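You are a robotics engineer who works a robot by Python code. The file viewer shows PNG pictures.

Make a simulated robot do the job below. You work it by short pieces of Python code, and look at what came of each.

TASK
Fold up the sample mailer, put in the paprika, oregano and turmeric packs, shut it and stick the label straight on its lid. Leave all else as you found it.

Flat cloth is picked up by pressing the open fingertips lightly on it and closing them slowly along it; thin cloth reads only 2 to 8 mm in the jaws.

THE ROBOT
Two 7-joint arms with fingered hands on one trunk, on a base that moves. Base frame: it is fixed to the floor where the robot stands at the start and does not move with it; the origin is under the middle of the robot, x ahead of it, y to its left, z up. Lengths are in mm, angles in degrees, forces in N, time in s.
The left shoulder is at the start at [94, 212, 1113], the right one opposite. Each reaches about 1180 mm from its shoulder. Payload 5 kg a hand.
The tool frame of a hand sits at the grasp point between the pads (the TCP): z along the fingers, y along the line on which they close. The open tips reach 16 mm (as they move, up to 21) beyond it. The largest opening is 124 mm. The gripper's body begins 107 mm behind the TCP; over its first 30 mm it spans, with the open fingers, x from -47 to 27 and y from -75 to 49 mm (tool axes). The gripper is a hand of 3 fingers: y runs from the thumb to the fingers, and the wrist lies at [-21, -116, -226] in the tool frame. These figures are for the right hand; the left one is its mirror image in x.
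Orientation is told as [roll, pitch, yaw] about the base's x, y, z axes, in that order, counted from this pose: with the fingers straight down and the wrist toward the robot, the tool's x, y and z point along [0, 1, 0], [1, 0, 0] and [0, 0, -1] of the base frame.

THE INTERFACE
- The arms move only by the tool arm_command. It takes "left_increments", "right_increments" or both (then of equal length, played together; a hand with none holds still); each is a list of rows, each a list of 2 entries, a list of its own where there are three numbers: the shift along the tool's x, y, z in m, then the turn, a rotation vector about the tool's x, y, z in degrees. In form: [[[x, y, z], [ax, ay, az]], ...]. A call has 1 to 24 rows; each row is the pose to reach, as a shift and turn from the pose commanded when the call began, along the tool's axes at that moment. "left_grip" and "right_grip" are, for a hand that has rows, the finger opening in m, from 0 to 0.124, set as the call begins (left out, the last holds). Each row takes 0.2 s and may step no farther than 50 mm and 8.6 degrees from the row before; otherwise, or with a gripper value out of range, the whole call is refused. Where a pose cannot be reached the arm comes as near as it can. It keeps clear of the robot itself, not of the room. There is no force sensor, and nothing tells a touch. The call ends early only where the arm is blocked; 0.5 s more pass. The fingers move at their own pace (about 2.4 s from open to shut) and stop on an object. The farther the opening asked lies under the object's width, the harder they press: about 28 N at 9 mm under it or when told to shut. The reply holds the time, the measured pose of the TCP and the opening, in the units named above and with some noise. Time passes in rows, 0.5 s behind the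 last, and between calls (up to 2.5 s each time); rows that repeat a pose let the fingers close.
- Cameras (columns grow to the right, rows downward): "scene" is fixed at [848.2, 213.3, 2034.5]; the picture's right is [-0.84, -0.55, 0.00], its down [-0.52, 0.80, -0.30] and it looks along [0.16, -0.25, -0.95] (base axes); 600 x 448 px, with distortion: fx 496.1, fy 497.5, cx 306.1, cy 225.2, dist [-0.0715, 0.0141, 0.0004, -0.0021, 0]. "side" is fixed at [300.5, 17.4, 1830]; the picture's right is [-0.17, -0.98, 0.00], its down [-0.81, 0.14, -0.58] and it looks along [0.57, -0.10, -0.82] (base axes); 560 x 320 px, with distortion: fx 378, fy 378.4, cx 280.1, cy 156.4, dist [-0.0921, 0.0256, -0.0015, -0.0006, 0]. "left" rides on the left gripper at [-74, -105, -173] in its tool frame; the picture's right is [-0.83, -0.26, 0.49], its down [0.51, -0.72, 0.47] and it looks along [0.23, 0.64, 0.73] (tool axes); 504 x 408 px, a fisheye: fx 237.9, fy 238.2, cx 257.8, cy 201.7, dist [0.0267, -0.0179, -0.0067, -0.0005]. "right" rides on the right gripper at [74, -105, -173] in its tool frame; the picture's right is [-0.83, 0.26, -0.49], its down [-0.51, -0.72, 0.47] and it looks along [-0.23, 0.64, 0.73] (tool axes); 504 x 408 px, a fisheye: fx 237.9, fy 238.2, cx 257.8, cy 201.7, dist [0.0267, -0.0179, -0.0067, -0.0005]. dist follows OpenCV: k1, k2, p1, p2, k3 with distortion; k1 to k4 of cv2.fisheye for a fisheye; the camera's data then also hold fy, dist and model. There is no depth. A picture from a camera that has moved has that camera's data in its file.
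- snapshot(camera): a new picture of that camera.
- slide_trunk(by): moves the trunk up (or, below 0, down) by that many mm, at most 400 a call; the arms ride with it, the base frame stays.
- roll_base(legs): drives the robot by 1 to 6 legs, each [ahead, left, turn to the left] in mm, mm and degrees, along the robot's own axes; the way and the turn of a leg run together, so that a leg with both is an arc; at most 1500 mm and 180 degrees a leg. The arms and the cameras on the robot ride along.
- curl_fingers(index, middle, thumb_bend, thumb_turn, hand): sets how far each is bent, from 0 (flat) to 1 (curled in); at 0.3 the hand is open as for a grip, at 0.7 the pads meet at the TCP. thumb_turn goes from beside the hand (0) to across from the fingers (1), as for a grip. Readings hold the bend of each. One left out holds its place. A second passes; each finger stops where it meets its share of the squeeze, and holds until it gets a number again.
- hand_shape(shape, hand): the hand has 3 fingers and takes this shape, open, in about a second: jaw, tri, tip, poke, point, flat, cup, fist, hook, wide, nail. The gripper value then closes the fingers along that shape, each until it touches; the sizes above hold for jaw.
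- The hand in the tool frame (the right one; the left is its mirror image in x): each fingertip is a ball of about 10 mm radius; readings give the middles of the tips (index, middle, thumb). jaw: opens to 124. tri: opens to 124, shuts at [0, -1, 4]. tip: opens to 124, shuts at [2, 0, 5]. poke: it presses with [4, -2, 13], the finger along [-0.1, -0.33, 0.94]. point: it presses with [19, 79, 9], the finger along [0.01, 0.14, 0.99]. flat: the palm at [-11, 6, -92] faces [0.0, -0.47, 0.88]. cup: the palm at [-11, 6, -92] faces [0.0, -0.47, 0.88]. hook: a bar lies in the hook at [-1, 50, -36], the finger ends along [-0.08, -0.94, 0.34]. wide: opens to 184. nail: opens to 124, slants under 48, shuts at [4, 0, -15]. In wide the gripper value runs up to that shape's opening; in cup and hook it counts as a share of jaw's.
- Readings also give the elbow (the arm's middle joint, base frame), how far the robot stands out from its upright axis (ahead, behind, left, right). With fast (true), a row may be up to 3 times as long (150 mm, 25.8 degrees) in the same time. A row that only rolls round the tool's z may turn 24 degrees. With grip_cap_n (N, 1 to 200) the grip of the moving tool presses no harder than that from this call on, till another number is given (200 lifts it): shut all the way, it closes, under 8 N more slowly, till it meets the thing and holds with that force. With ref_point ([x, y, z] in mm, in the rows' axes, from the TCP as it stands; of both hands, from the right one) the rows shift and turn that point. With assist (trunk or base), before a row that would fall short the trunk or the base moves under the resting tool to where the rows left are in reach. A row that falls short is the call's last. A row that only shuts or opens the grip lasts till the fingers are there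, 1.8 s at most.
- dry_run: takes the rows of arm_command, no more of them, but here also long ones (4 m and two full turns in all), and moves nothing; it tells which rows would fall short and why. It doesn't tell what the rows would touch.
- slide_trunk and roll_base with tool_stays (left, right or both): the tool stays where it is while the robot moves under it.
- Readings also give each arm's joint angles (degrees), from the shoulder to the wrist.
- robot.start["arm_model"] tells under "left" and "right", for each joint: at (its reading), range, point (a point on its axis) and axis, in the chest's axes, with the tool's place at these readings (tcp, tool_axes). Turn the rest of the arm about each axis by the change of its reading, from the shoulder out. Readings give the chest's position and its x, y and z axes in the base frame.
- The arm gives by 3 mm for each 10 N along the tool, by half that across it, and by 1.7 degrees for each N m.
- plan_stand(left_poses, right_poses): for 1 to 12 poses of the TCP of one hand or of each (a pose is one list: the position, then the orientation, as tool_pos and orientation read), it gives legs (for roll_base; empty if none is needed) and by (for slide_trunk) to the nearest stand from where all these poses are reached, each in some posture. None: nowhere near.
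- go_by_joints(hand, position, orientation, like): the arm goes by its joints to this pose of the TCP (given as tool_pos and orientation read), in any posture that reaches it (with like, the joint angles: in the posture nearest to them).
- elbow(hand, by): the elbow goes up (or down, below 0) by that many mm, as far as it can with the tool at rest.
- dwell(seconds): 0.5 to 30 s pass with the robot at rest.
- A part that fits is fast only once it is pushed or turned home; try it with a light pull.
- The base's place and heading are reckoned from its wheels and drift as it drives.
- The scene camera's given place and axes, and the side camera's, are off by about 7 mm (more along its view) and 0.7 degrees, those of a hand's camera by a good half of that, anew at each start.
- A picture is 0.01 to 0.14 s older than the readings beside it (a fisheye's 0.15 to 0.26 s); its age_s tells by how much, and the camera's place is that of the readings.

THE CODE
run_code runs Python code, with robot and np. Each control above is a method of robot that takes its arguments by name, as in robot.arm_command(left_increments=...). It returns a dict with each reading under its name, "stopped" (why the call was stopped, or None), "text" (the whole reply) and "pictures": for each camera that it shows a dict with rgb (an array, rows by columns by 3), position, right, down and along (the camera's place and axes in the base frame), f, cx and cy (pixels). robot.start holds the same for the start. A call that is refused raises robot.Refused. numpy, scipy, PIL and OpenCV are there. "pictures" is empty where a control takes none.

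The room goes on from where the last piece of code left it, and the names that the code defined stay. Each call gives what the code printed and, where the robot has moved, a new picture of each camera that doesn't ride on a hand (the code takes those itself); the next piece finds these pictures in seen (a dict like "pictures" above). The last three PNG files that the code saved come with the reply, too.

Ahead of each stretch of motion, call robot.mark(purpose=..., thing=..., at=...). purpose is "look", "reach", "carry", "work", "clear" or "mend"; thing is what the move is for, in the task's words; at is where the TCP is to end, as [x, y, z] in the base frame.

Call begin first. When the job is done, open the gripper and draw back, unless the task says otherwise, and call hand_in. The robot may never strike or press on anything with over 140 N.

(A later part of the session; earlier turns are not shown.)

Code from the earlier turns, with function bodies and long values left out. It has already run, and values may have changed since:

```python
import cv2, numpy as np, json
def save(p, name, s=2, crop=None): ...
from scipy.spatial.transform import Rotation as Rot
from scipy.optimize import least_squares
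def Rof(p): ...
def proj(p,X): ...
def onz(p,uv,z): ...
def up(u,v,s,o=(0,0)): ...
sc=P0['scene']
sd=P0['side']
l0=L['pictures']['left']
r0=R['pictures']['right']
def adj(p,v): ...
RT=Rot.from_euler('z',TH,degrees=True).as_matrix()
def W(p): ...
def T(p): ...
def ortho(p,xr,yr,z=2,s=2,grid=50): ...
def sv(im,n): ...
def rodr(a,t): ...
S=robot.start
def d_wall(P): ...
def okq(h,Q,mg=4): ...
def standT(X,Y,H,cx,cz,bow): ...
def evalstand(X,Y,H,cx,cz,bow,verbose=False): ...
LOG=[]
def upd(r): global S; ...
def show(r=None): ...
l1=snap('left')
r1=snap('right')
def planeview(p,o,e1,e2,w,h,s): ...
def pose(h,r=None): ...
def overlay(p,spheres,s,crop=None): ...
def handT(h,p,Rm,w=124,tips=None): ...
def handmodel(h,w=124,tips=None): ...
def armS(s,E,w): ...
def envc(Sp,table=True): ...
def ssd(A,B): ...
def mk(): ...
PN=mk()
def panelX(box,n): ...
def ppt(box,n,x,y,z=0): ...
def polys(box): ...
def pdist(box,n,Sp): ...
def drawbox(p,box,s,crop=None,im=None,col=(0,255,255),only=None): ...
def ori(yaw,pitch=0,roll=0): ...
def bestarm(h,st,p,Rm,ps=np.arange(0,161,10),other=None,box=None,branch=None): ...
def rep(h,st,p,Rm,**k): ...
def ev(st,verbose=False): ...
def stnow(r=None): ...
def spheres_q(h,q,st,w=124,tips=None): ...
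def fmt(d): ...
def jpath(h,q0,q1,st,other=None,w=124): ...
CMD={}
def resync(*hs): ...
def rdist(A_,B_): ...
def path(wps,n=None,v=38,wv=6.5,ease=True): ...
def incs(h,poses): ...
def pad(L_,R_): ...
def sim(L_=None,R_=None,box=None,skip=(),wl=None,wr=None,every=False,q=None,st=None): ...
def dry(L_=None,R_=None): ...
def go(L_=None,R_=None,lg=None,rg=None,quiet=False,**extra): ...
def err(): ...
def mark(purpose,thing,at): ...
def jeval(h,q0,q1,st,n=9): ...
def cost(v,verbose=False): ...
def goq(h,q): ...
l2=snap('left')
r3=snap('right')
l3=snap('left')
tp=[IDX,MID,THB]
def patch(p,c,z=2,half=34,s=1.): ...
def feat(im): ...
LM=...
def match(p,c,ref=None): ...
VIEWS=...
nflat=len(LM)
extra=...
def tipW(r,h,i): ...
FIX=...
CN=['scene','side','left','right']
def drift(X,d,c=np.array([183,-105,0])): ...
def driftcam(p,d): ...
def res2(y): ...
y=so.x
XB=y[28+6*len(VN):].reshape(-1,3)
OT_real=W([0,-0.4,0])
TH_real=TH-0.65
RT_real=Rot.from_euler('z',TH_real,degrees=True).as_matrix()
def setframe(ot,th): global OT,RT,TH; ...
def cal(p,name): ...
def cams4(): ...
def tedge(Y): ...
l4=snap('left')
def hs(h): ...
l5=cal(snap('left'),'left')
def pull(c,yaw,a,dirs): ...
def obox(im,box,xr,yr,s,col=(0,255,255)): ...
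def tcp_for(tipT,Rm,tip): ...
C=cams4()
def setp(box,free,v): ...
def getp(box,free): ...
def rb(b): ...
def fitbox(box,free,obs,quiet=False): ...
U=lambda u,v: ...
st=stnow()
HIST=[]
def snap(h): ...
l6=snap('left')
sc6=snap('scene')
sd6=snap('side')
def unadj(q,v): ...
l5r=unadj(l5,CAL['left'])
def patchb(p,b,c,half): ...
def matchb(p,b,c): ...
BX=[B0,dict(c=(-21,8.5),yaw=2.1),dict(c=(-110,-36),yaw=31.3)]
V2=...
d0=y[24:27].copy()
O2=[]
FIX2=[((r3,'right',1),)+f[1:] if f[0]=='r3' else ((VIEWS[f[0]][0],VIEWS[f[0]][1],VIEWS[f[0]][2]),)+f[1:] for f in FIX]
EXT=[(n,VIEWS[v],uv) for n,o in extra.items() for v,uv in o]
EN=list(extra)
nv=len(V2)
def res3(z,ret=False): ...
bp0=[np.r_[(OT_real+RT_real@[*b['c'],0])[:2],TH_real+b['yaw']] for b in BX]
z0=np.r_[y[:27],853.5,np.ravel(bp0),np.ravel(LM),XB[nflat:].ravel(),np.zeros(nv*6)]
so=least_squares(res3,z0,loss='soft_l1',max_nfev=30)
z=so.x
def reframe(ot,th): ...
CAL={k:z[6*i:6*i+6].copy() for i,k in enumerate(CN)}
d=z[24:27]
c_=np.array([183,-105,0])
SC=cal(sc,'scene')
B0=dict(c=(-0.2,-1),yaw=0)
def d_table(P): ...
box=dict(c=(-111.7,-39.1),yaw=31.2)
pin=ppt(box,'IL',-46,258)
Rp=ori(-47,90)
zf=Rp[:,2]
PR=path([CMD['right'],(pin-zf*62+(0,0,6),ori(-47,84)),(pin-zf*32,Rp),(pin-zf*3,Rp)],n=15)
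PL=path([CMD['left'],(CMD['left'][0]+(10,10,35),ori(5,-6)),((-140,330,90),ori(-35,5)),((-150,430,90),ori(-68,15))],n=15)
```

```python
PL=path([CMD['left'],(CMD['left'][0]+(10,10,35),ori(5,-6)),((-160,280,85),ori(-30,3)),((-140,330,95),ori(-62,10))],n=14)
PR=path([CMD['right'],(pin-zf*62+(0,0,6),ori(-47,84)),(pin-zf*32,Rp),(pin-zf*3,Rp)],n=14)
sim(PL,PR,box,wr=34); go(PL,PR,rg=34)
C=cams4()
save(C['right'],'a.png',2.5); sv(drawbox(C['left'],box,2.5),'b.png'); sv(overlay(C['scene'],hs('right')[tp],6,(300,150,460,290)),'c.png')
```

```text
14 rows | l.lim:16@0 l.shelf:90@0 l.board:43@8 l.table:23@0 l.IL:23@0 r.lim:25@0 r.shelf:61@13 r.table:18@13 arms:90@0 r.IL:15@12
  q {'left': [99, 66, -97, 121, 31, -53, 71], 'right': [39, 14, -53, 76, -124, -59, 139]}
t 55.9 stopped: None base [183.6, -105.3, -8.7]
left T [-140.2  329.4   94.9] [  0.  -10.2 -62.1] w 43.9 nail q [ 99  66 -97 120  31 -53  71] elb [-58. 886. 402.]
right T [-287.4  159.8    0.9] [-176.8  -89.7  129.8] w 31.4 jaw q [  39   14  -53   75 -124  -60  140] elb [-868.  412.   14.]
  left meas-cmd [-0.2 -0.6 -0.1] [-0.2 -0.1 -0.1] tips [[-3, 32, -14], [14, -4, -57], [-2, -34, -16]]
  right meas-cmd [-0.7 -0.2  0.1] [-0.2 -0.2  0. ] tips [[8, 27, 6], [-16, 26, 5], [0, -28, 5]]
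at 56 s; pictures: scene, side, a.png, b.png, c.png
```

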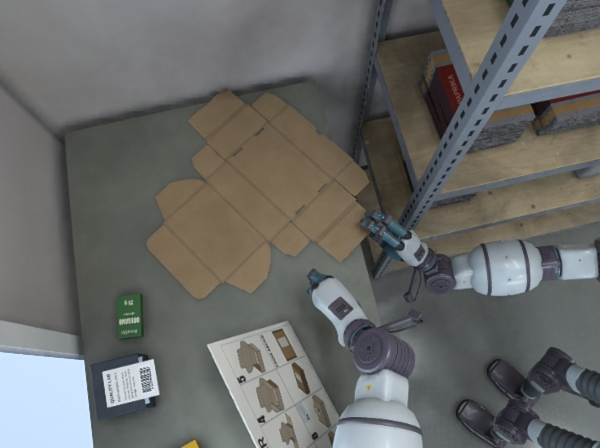

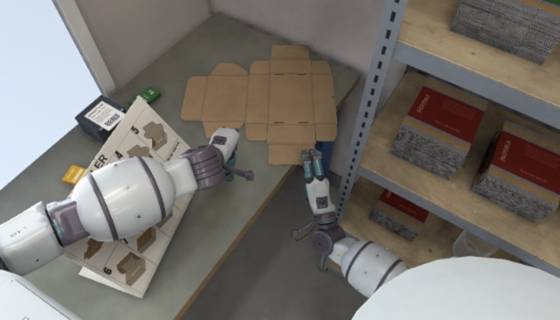

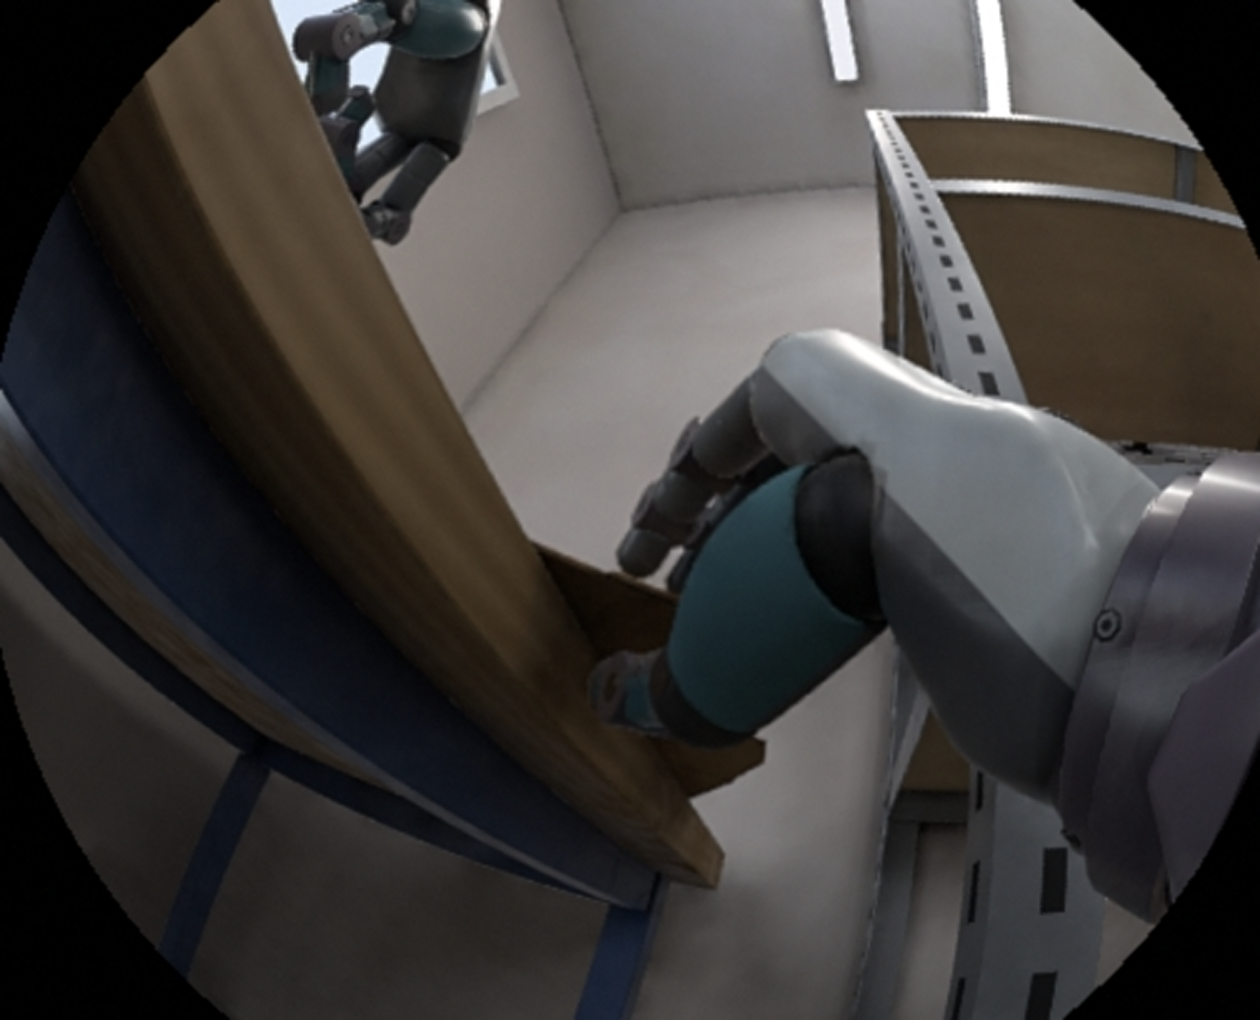

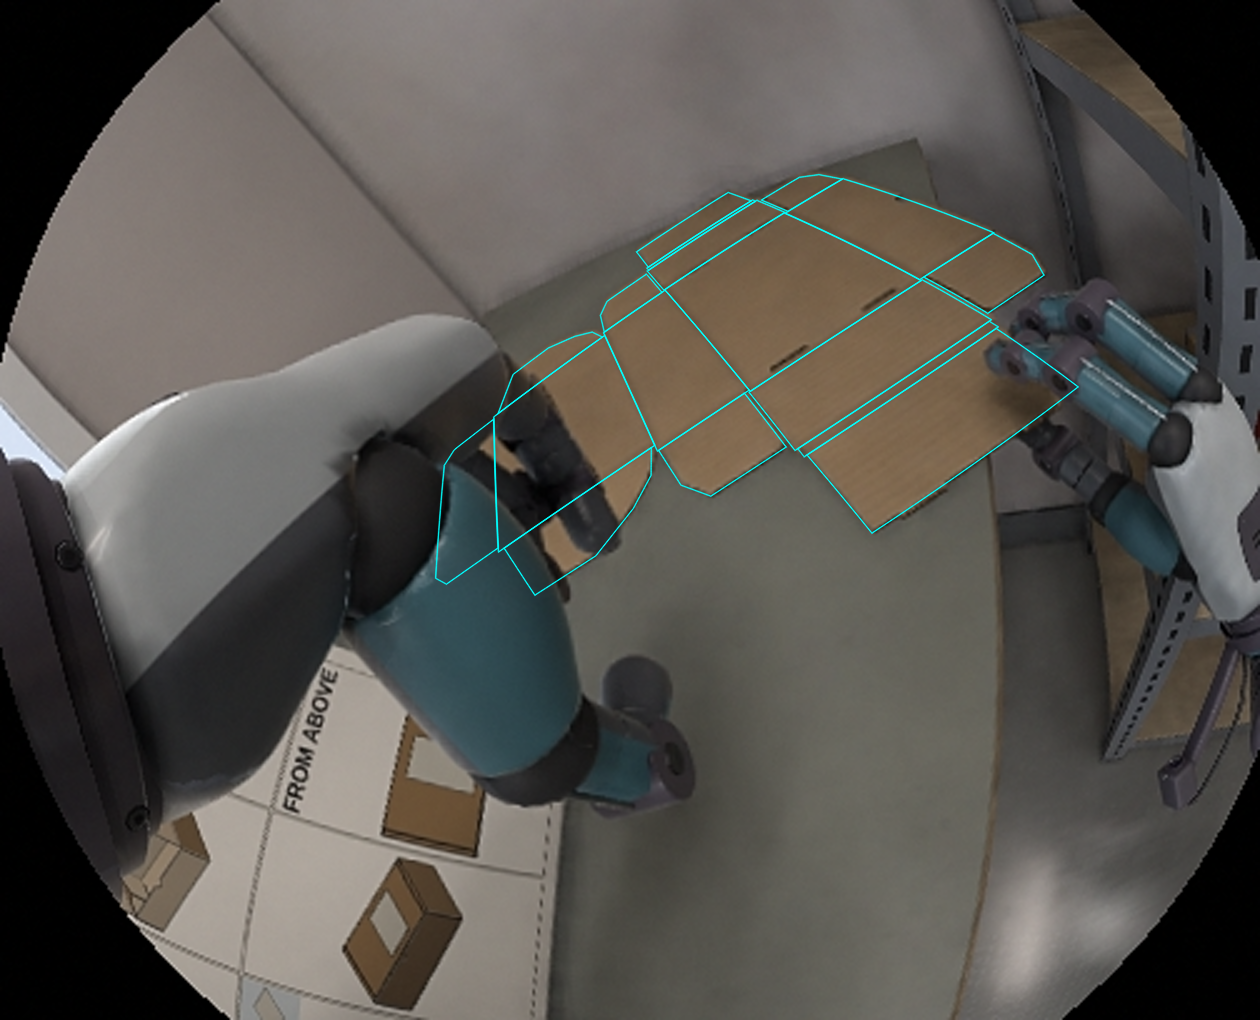

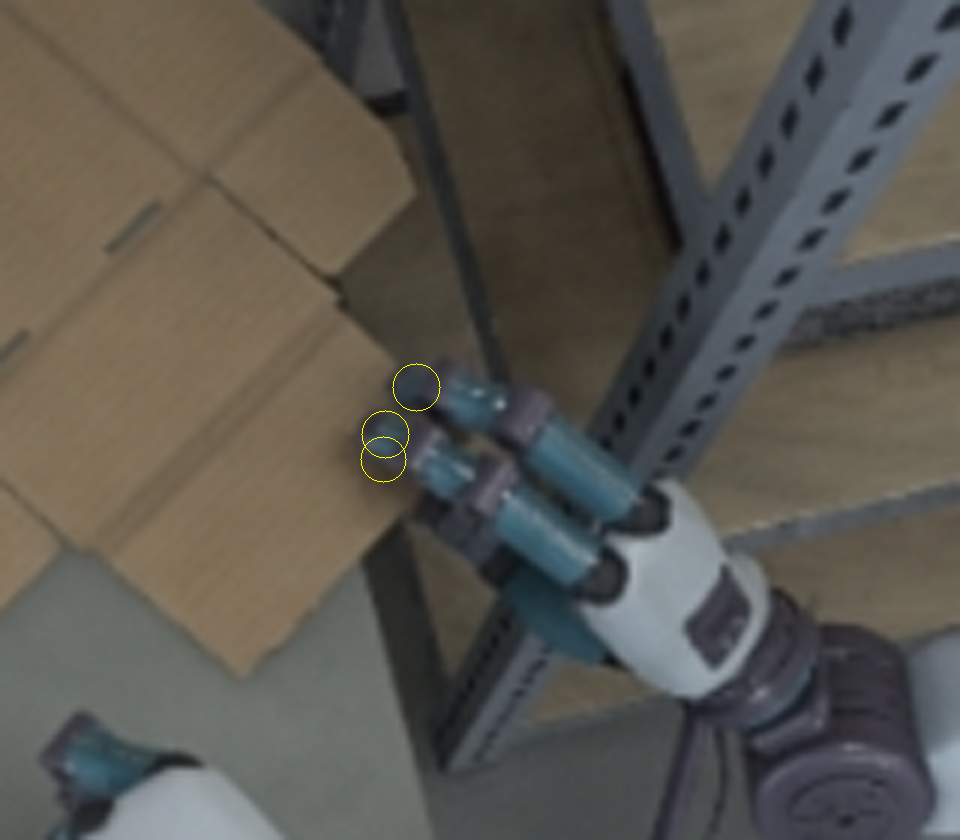

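```python
p=CMD['right'][0]+(4,1,0)
go(None,[(p,Rp)]*7,rg=0)
b1=dict(c=(-172,80),yaw=19); rel=Rot.from_euler('z',-31.2,degrees=True).apply(p-[-111.7,-39.1,0])
p1=ppt(b1,'base',rel[0],rel[1]); p1[2]=3; print(p1)
PR=path([CMD['right'],(p1,ori(-59,90))],v=20)
sim(None,PR); dry(None,PR); mark('carry','sample mailer',p1); go(None,PR)
C=cams4(); box=b1
sv(drawbox(C['left'],box,2.5),'a.png'); sv(obox(ortho(C['scene'],(-400,300),(-300,450),1.5,1.6),box,(-400,300),(-300,450),1.6),'b.png')
```

```text
t 57.8 stopped: None base [183.6, -105.3, -8.7]
left T [-140.1  329.1   95. ] [ -0.1 -10.2 -62. ] w 43.9 nail q [ 99  66 -97 120  31 -53  71] elb [-58. 886. 402.]
right T [-283.3  160.     1.1] [-178.2  -89.6  131.2] w 0.1 jaw q [  40   14  -53   75 -124  -60  140] elb [-862.  411.   13.]
  left meas-cmd [-0.1 -0.9  0. ] [-0.2 -0.   0. ] tips [[-3, 32, -14], [14, -4, -57], [-2, -34, -16]]
  right meas-cmd [-0.6 -1.   0.3] [-0.3 -0.3  0. ] tips [[6, 9, 5], [-16, 8, 5], [-1, -8, 3]]
[-296.90557855  311.6766538     3.        ]
11 rows | r.lim:28@10 r.shelf:74@0 r.table:12@0
  q {'left': [99, 66, -97, 120, 31, -53, 71], 'right': [26, 5, -53, 83, -127, -67, 119]}
  dry: every row is in reach
t 60.6 stopped: None base [183.6, -105.3, -8.7]
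left T [-140.2  329.2   95.1] [ -0.1 -10.2 -62. ] w 43.9 nail q [ 99  66 -97 120  31 -53  71] elb [-58. 886. 402.]
right T [-297.4  312.7    1.7] [  94.2  -89.8 -153.2] w 0.1 jaw q [  26    5  -53   84 -128  -67  119] elb [-863.  535.  -22.]
  left meas-cmd [-0.2 -0.8  0.1] [-0.2 -0.   0. ] tips [[-3, 32, -14], [14, -4, -57], [-2, -34, -16]]
  right meas-cmd [-0.5  1.  -1.3] [ 0.1 -0.2  0. ] tips [[5, 8, 4], [-16, 8, 5], [-1, -9, 3]]
at 61 s; pictures: scene, side, a.png, b.png
```

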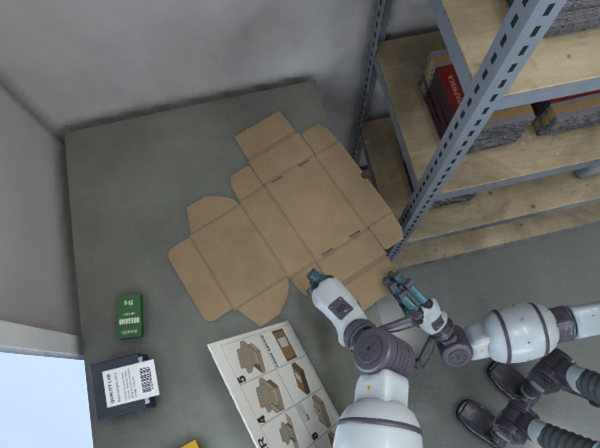

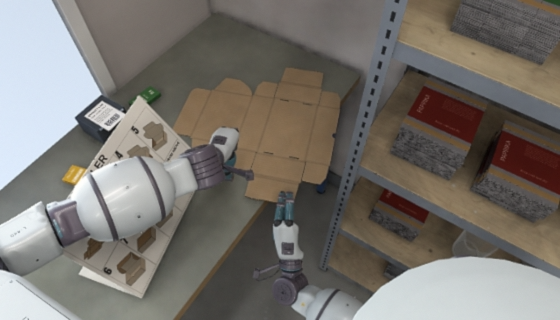

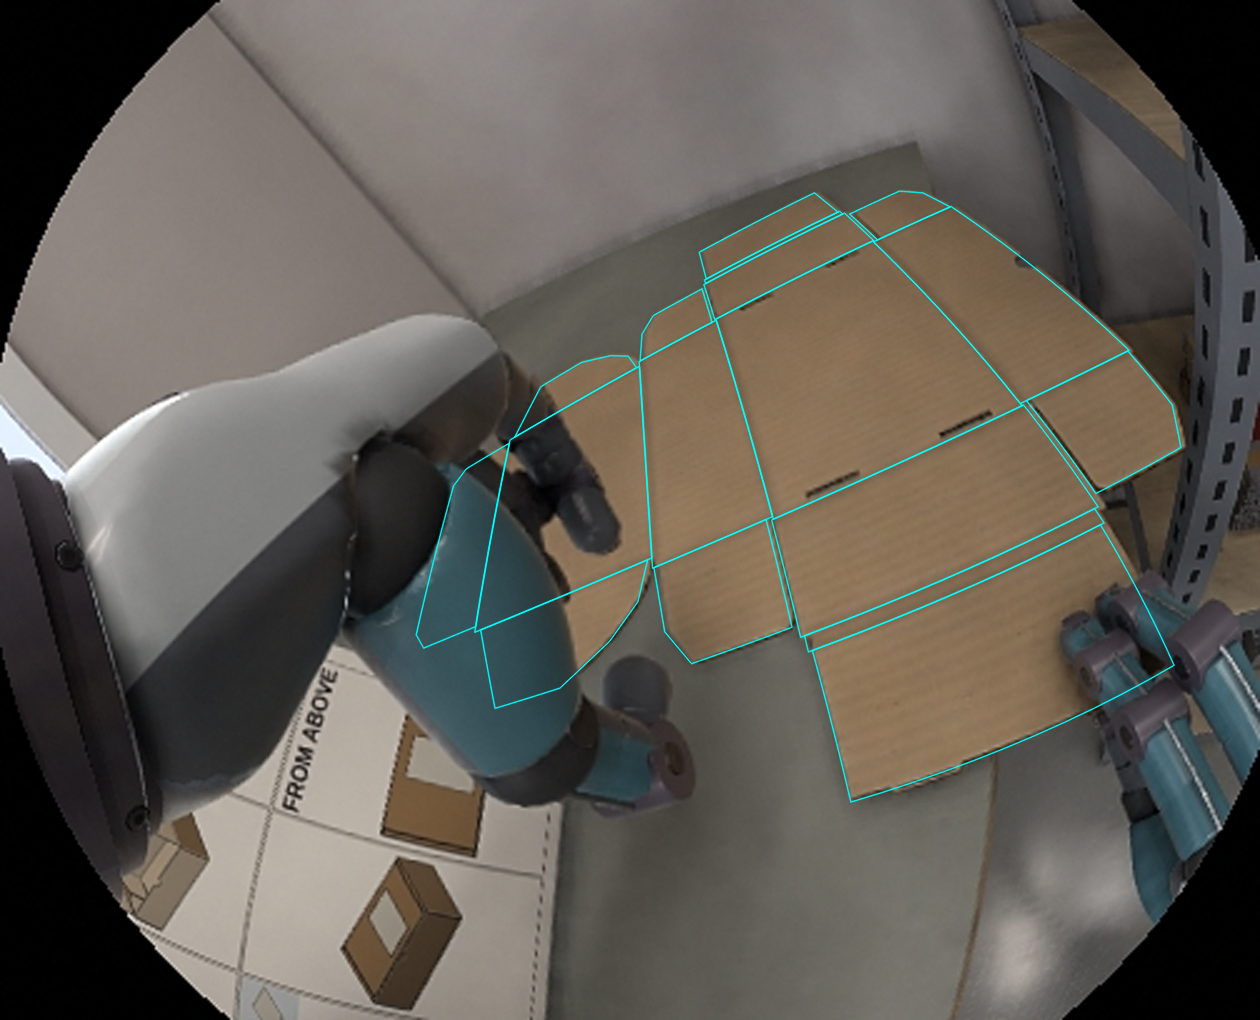

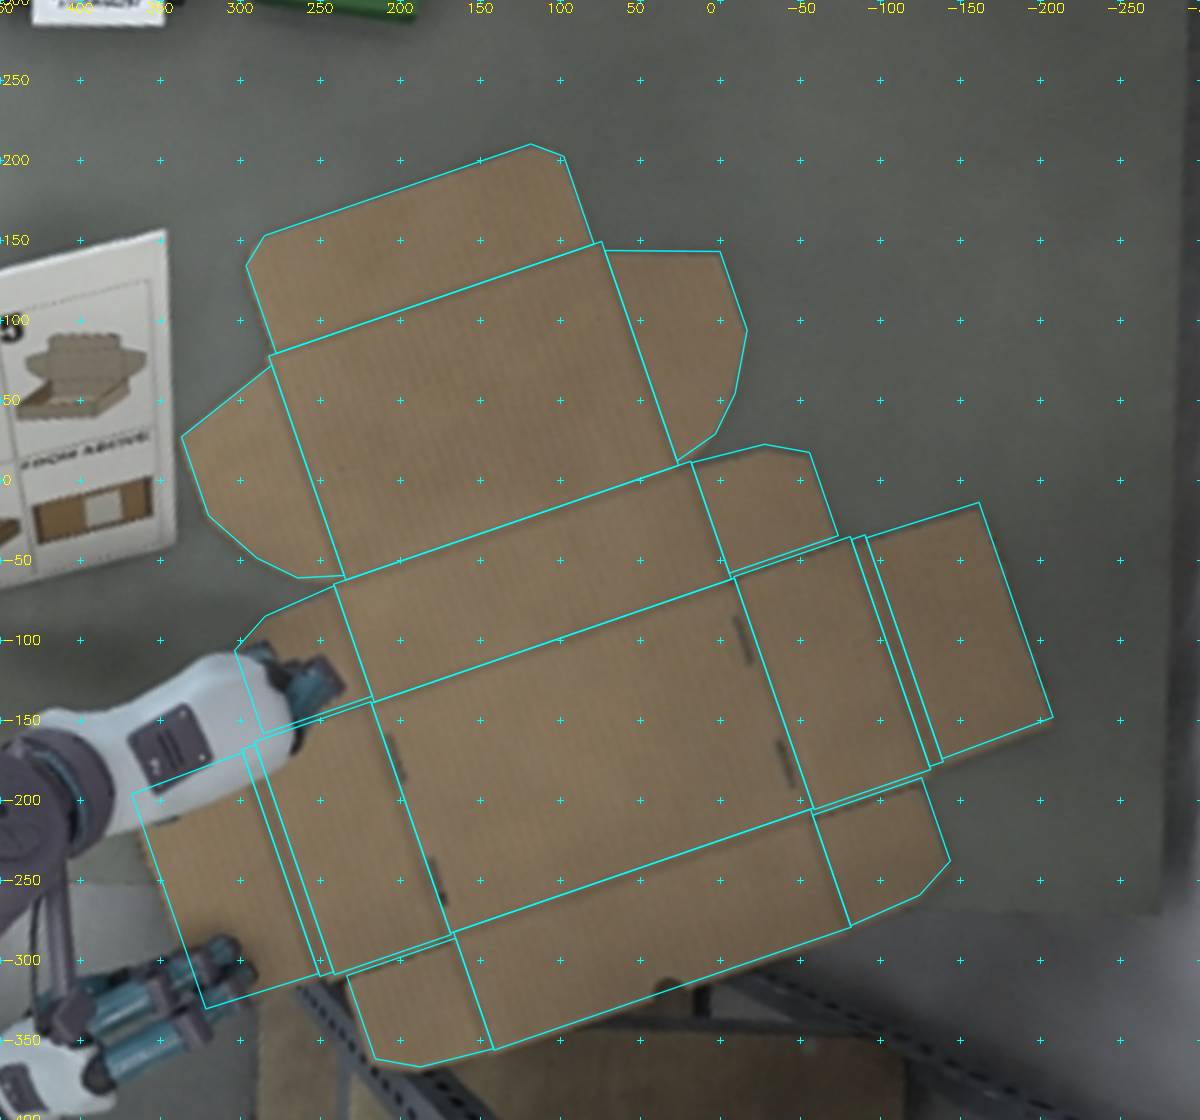

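```python
box=dict(c=(-172.5,80),yaw=19)
mark('reach','sample mailer',(-150,380,-30))
r=upd(robot.hand_shape(shape='flat',hand='left')); print(S['left_fingertips'],S['left_bend'])
C=cams4()
sv(overlay(C['side'],hs('left'),7,(150,90,290,210)),'a.png'); sv(overlay(C['scene'],hs('left'),7,(280,220,430,370)),'b.png'); sv(overlay(C['left'],hs('left')[8:],2.5),'c.png')
```

```text
[[-15.6, 116.2, -26.6], [15.7, 123.6, -16.3], [-59.5, 65.1, -57.2]] [0.02, 0.05, 0.33, 0.14]
at 62 s; pictures: scene, side, a.png, b.png, c.png
```

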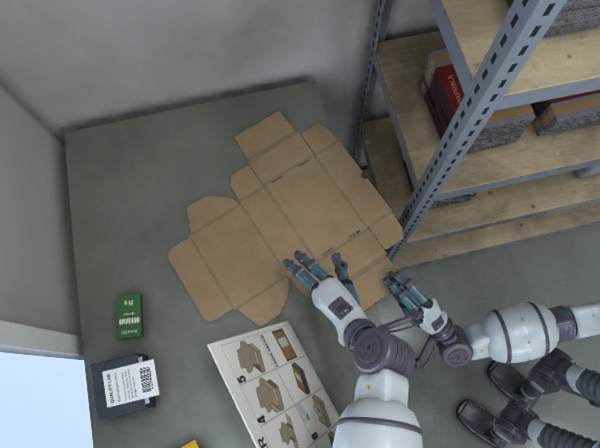

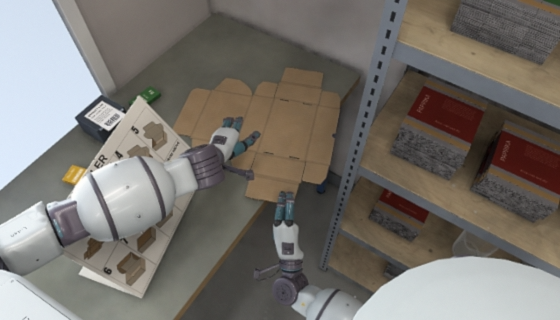

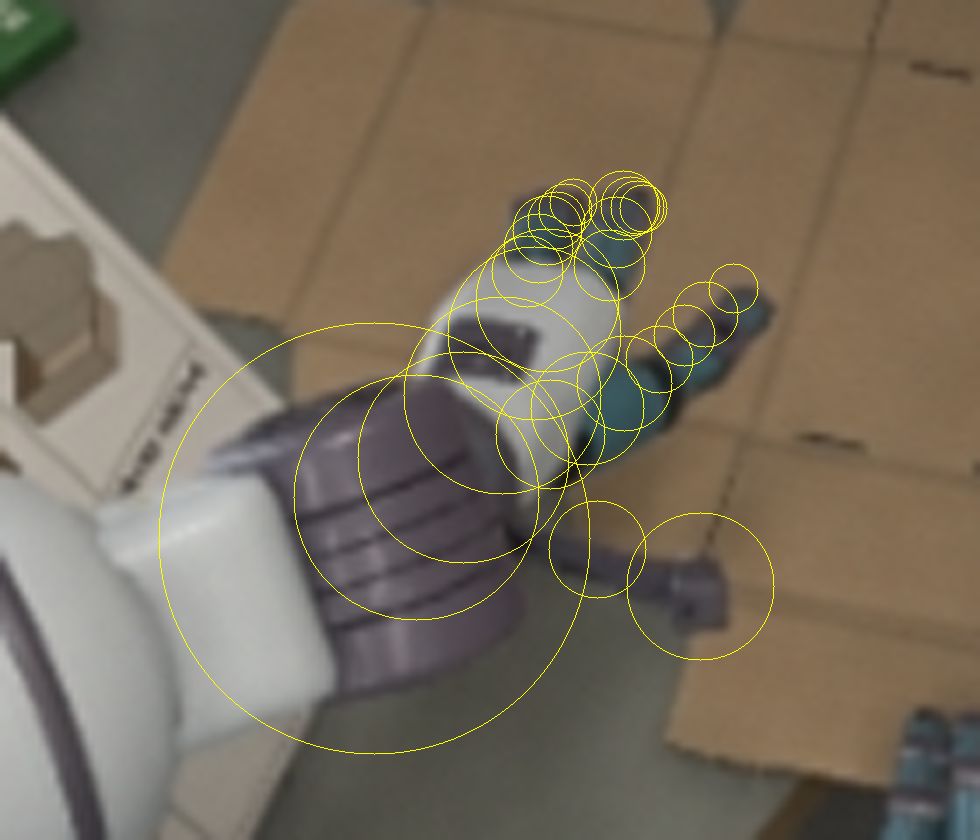

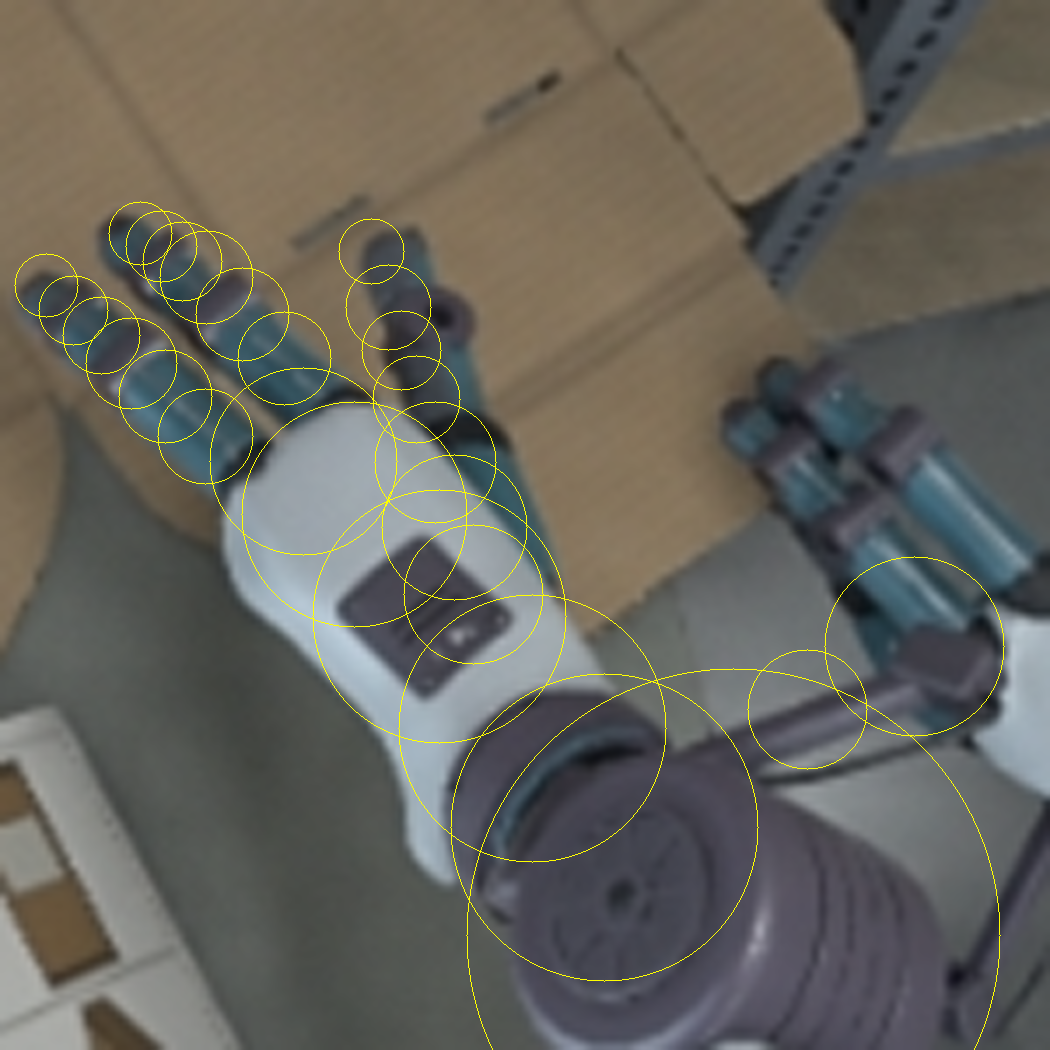

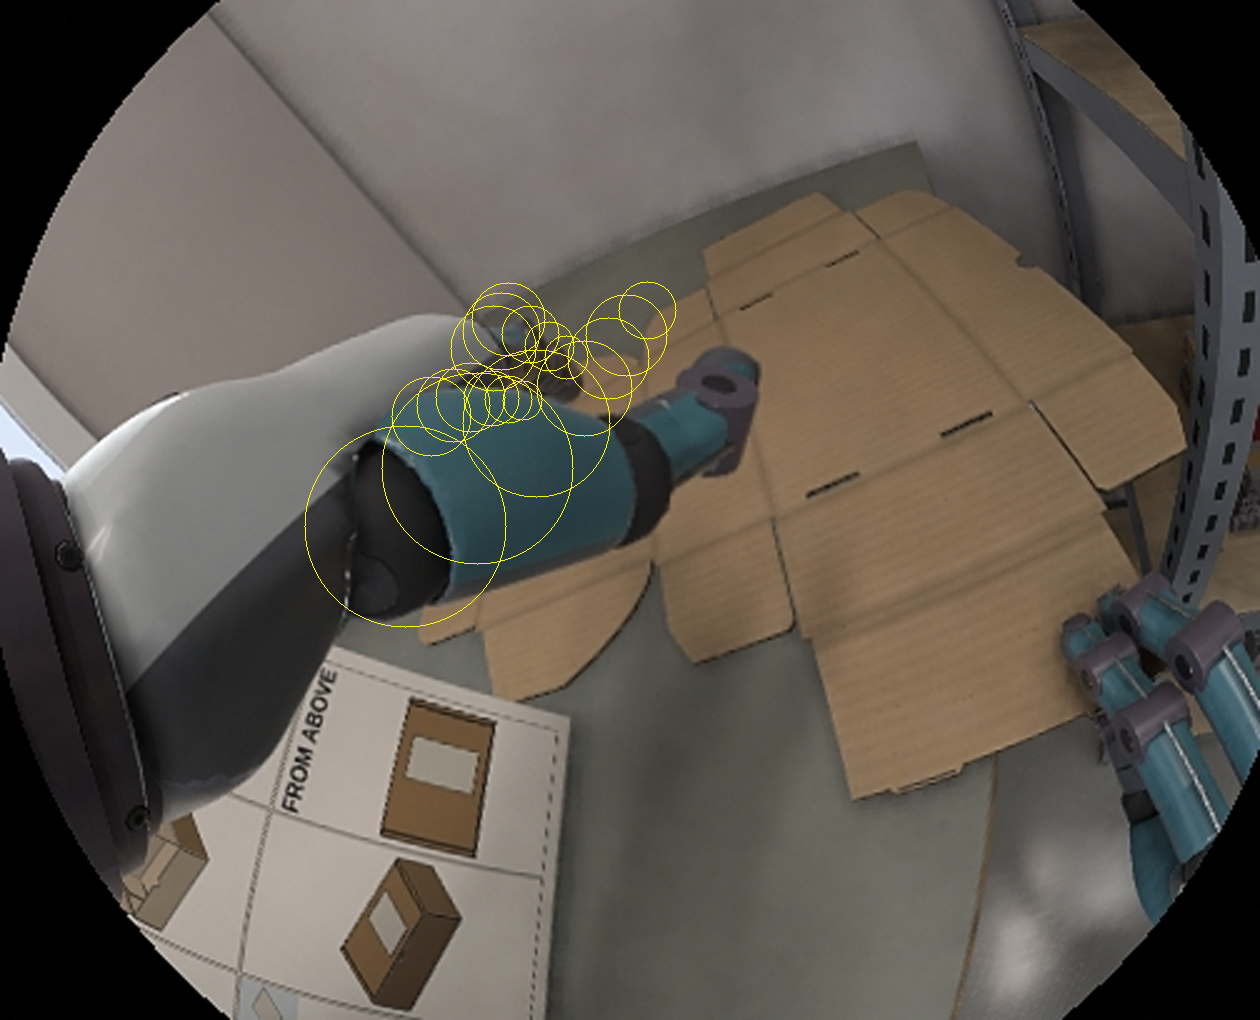

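```python
p,Rm=CMD['right']
PR=path([CMD['right'],(p+(4,-4,72),ori(-59,79))],v=18)
sim(None,PR); mark('work','sample mailer',PR[-1][0]); go(None,PR); print(S['left_fingertips'],S['left_bend'])
C=cams4()
sv(drawbox(C['left'],box,2.5),'a.png'); save(C['right'],'b.png',2.5); sv(drawbox(C['side'],box,6,(160,50,360,220)),'c.png')
```

```text
6 rows | r.lim:26@5 r.table:33@0 arms:98@5
  q {'left': [99, 66, -97, 120, 31, -53, 71], 'right': [21, 3, -47, 101, -115, -50, 101]}
t 63.3 stopped: None base [183.6, -105.3, -8.7]
left T [-140.3  329.1   95. ] [ -0.1 -10.2 -62. ] w 119.1 flat q [ 99  66 -97 121  31 -53  71] elb [-61. 884. 401.]
right T [-294.3  308.1   74.2] [  0.5 -79.2 -59.4] w 0.1 jaw q [  21    3  -46  101 -115  -50  102] elb [-870.  583.  -25.]
  left meas-cmd [-0.3 -0.9  0. ] [-0.2 -0.   0. ] tips [[-16, 118, -31], [15, 130, -24], [-50, 68, -58]]
  right meas-cmd [-1.4  0.4 -0.8] [-0.1 -0.2  0.1] tips [[6, 9, 5], [-16, 8, 5], [-1, -9, 3]]
[[-16.2, 118.0, -31.2], [14.7, 130.5, -23.5], [-50.2, 68.5, -58.1]] [0.01, 0.0, 0.71, 0.0]
at 63 s; pictures: scene, side, a.png, b.png, c.png
```

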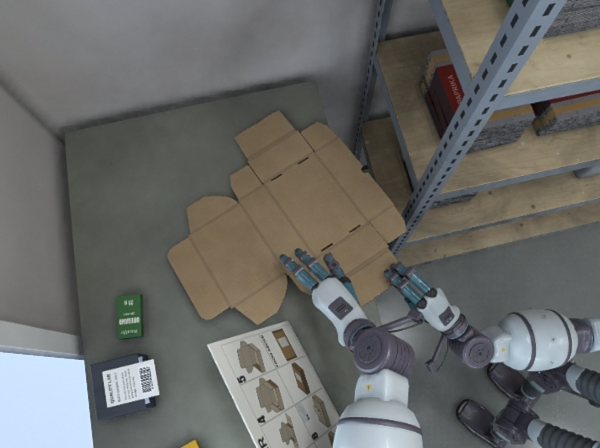

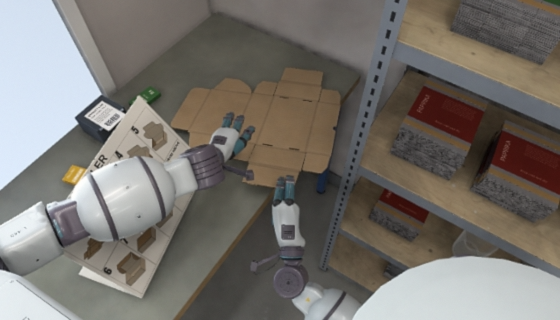

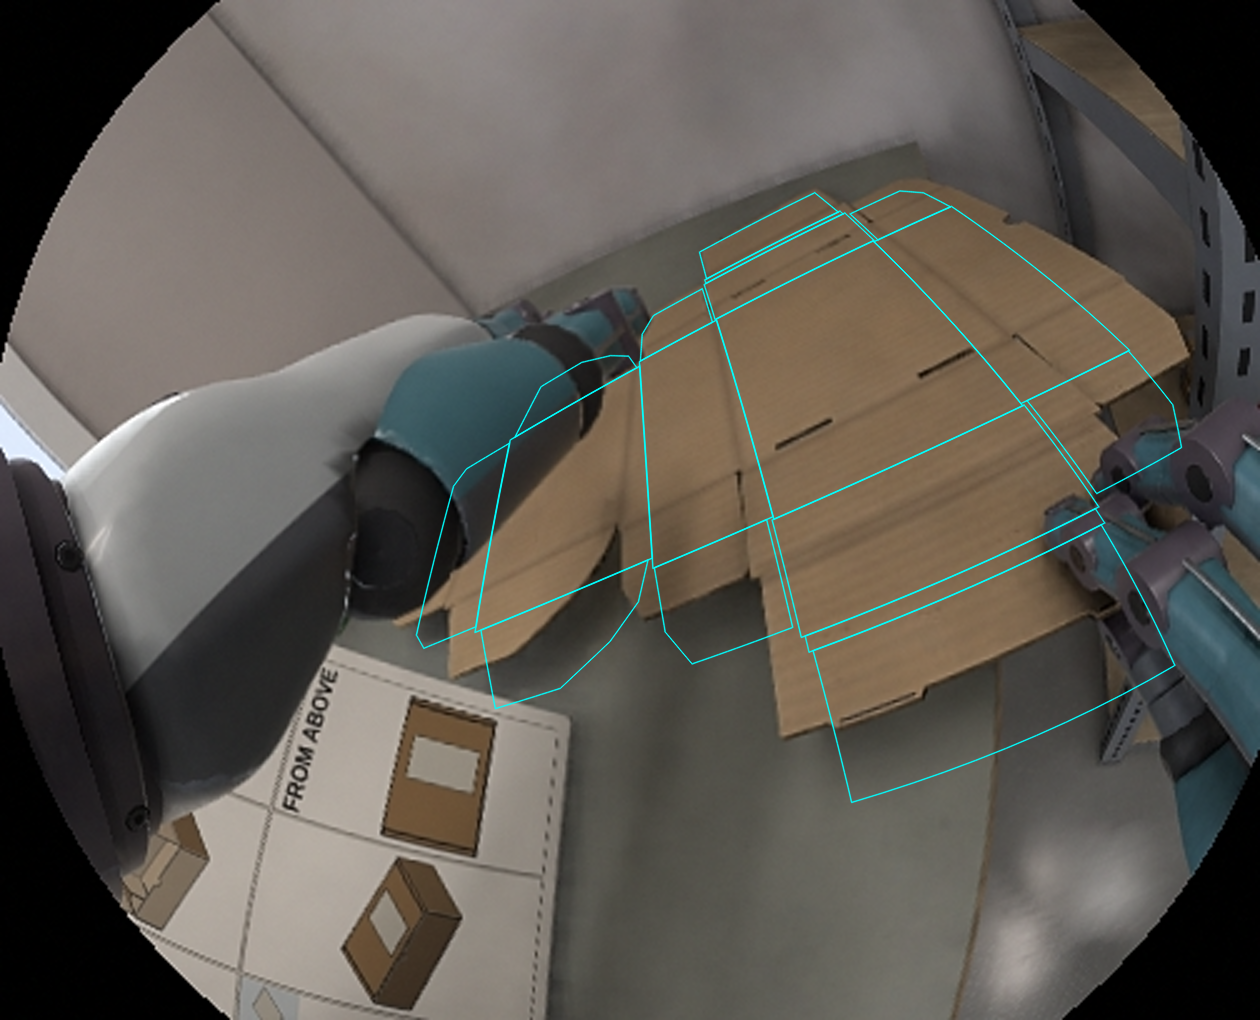

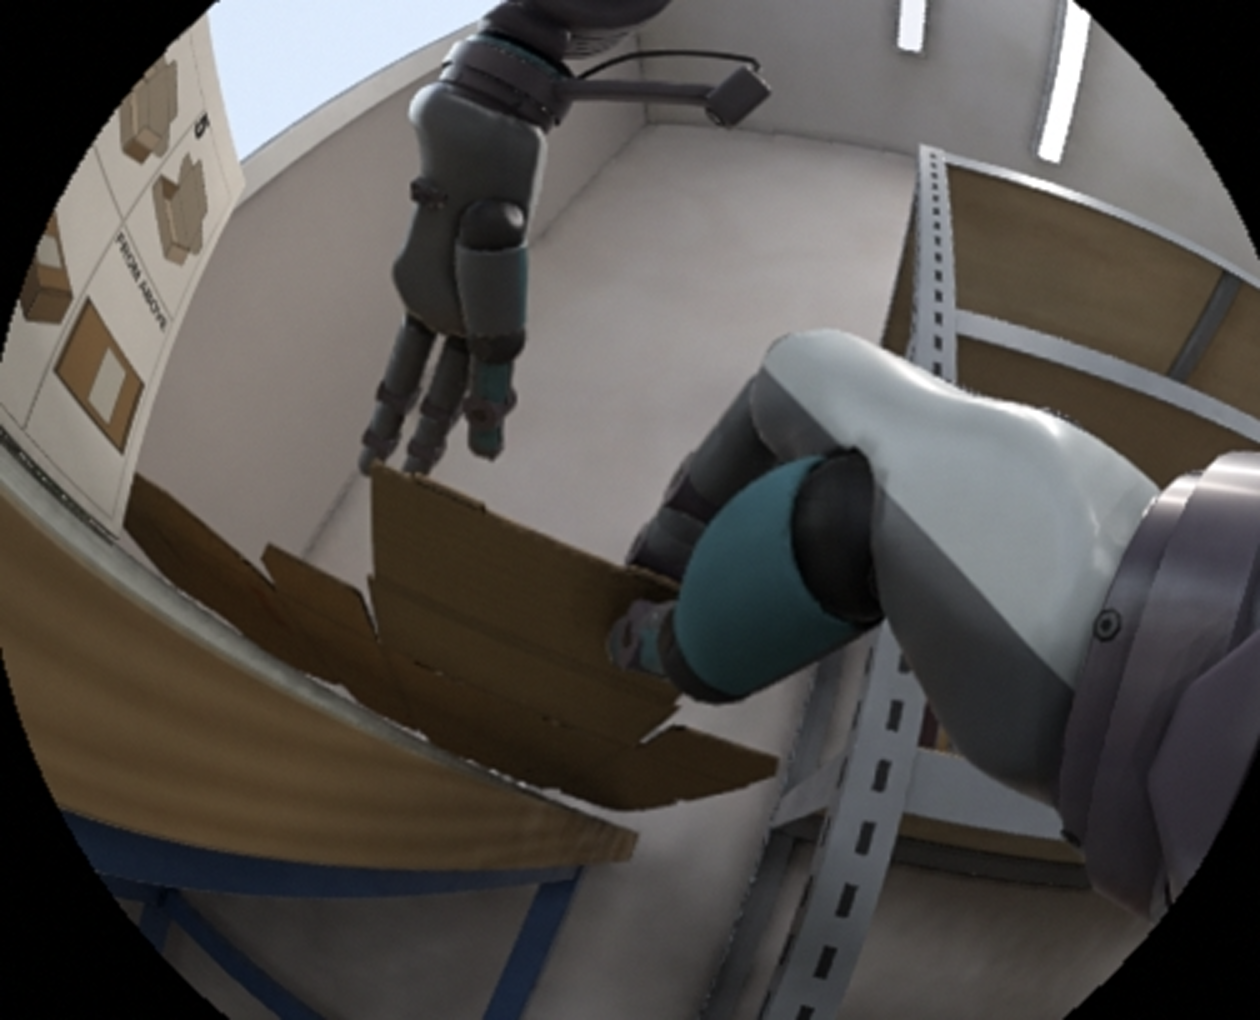

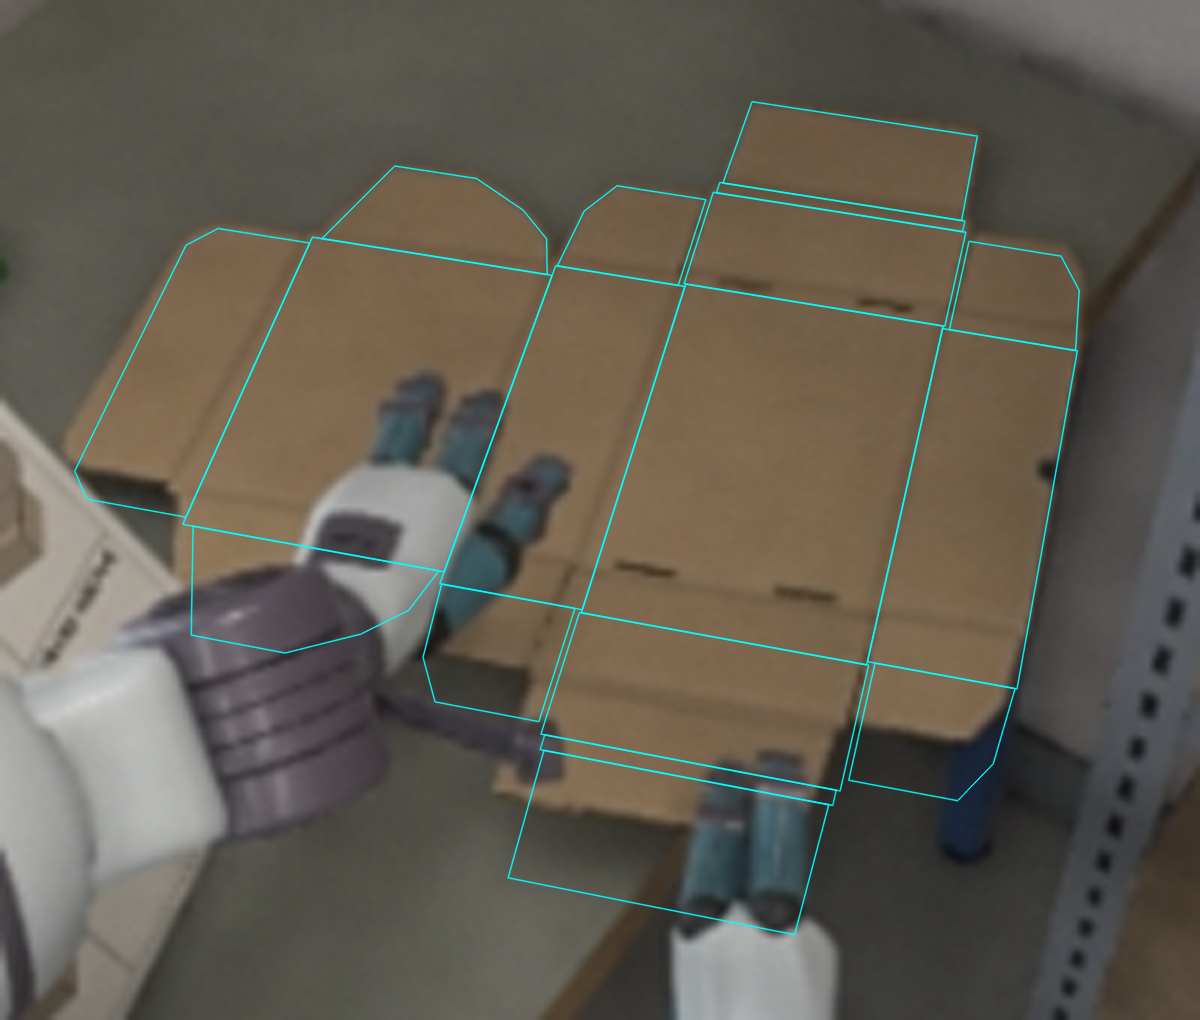

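```python
def panelX(box,n):
    if n=='base':
        Rm=Rot.from_euler('xyz',[box.get('rx',0),box.get('ry',0),box.get('yaw',0)],degrees=True).as_matrix(); return Rm,np.array([box['c'][0],box['c'][1],box.get('z',1.5)])
    par,hp,od,_=PN[n]; Rp,tp_=panelX(box,par); hp=np.array([*hp,0.]); ax=np.array([od[1],-od[0],0.])
    Rh=rodr(ax,np.radians(box.get(n,0))); return Rp@Rh,tp_+Rp@(hp-Rh@hp)
V6=lambda u,v:up(u,v,6,(160,50))
Lc,Rc,Sd=C['left'],C['right'],C['side']
obs=[(Lc,'base',(40.5,115.3),U(803,434)),(Lc,'base',(-40.5,115.3),U(946,364)),(Lc,'base',(40.5,-115.3),U(748,289)),(Lc,'base',(-40.5,-115.3),U(833,244)),
(Lc,'IL',(71,280),U(781,738)),(Lc,'dL',(272,178),U(450,678)),(Lc,'eBL',(135,190),U(641,620)),(Lc,'eFL',(-135,190),U(1189,355)),(Lc,'SL',(77,197),U(752,578)),
(Rc,'IL',(71,280),U(372,466)),(Rc,'eBL',(135,190),U(270,544)),(Rc,'eFL',(-135,190),U(779,763)),
(Sd,'base',(40.5,115.3),V6(646,570)),(Sd,'base',(-40.5,115.3),V6(805,594)),(Sd,'base',(40.5,-115.3),V6(746,284)),(Sd,'base',(-40.5,-115.3),V6(886,304)),(Sd,'IL',(71,280),V6(495,790)),(Sd,'IR',(71,-280),V6(752,101)),(Sd,'dR',(272,-178),V6(395,166))]
bl=fitbox(dict(box,z=25,rx=6),['x','y','yaw','z','rx','ry','SL','IL','B','SR'],obs)
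for n,q in(('eBL',(80,190)),('eBL',(135,190)),('B',(115,118)),('B',(154,118)),('B',(115,60)),('IL',(71,280)),('SL',(77,197)),('dL',(220,178))): print(n,q,ppt(bl,n,*q).round(1))
```

```text
{'c': (-173.1, 78.5), 'yaw': 18.9, 'z': 28.8, 'rx': 6.7, 'ry': 2.0, 'SL': 2.6, 'IL': 6.7, 'B': 0.0, 'SR': 2.8} res [[0.4, 0.6], [0.1, 0.2], [-0.1, -0.0], [-0.3, -0.2], [1.4, -0.2], [0.2, -0.2], [1.4, -0.9], [-1.0, 1.0], [2.0, -0.6], [-0.9, -2.4], [-0.3, -1.9], [-3.9, -4.2], [0.3, -0.2], [-0.2, -0.0], [-0.1, -0.1], [-0.3, -0.2], [0.1, -0.3], [0.5, -0.0], [0.5, 0.4]]
eBL (80, 190) [-157.9  283.2   48.3]
eBL (135, 190) [-105.9  301.    46.4]
B (115, 118) [-101.9  226.8   38.7]
B (154, 118) [-65.  239.4  37.3]
B (115, 60) [-83.4 172.2  31.9]
IL (71, 280) [-193.6  362.3   74.8]
SL (77, 197) [-162.7  288.4   52.7]
dL (220, 178) [-21.7 317.3  42.1]
at 63 s; pictures: none, as the robot has not moved
```

```python
HLs=hs('left')
sv(overlay(C['right'],HLs,5,(120,0,330,210)),'a.png'); sv(overlay(C['left'],HLs[20:],2.5),'b.png'); sv(overlay(C['side'],HLs[8:],9,(190,100,290,190)),'c.png')
print(handmodel('left',tips=S['left_fingertips']).round())
```

```text
[[  21. -116. -226.   66.]
 [  21.  -83. -182.   40.]
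 [  14.  -56. -155.   36.]
 [   9.  -20. -130.   35.]
 [   5.   15. -110.   32.]
 [   4.   35.  -98.   27.]
 [ -74. -107. -178.   24.]
 [ -40.  -98. -182.   16.]
 [ -14.   60.  -83.   14.]
 [ -15.   78.  -78.   14.]
 [ -15.   93.  -74.   14.]
 [ -16.  102.  -59.   12.]
 [ -16.  110.  -45.   11.]
 [ -16.  118.  -31.   10.]
 [  17.   59.  -77.   14.]
 [  17.   76.  -67.   14.]
 [  16.   90.  -57.   14.]
 [  16.  104.  -45.   12.]
 [  15.  118.  -34.   11.]
 [  15.  130.  -24.   10.]
 [  -5.  -25. -108.   20.]
 [ -14.   -8.  -96.   21.]
 [ -22.    8.  -84.   18.]
 [ -31.   25.  -71.   13.]
 [ -37.   39.  -67.   12.]
 [ -43.   52.  -63.   13.]
 [ -50.   68.  -58.   10.]]
at 63 s; pictures: a.png, b.png, c.png
```

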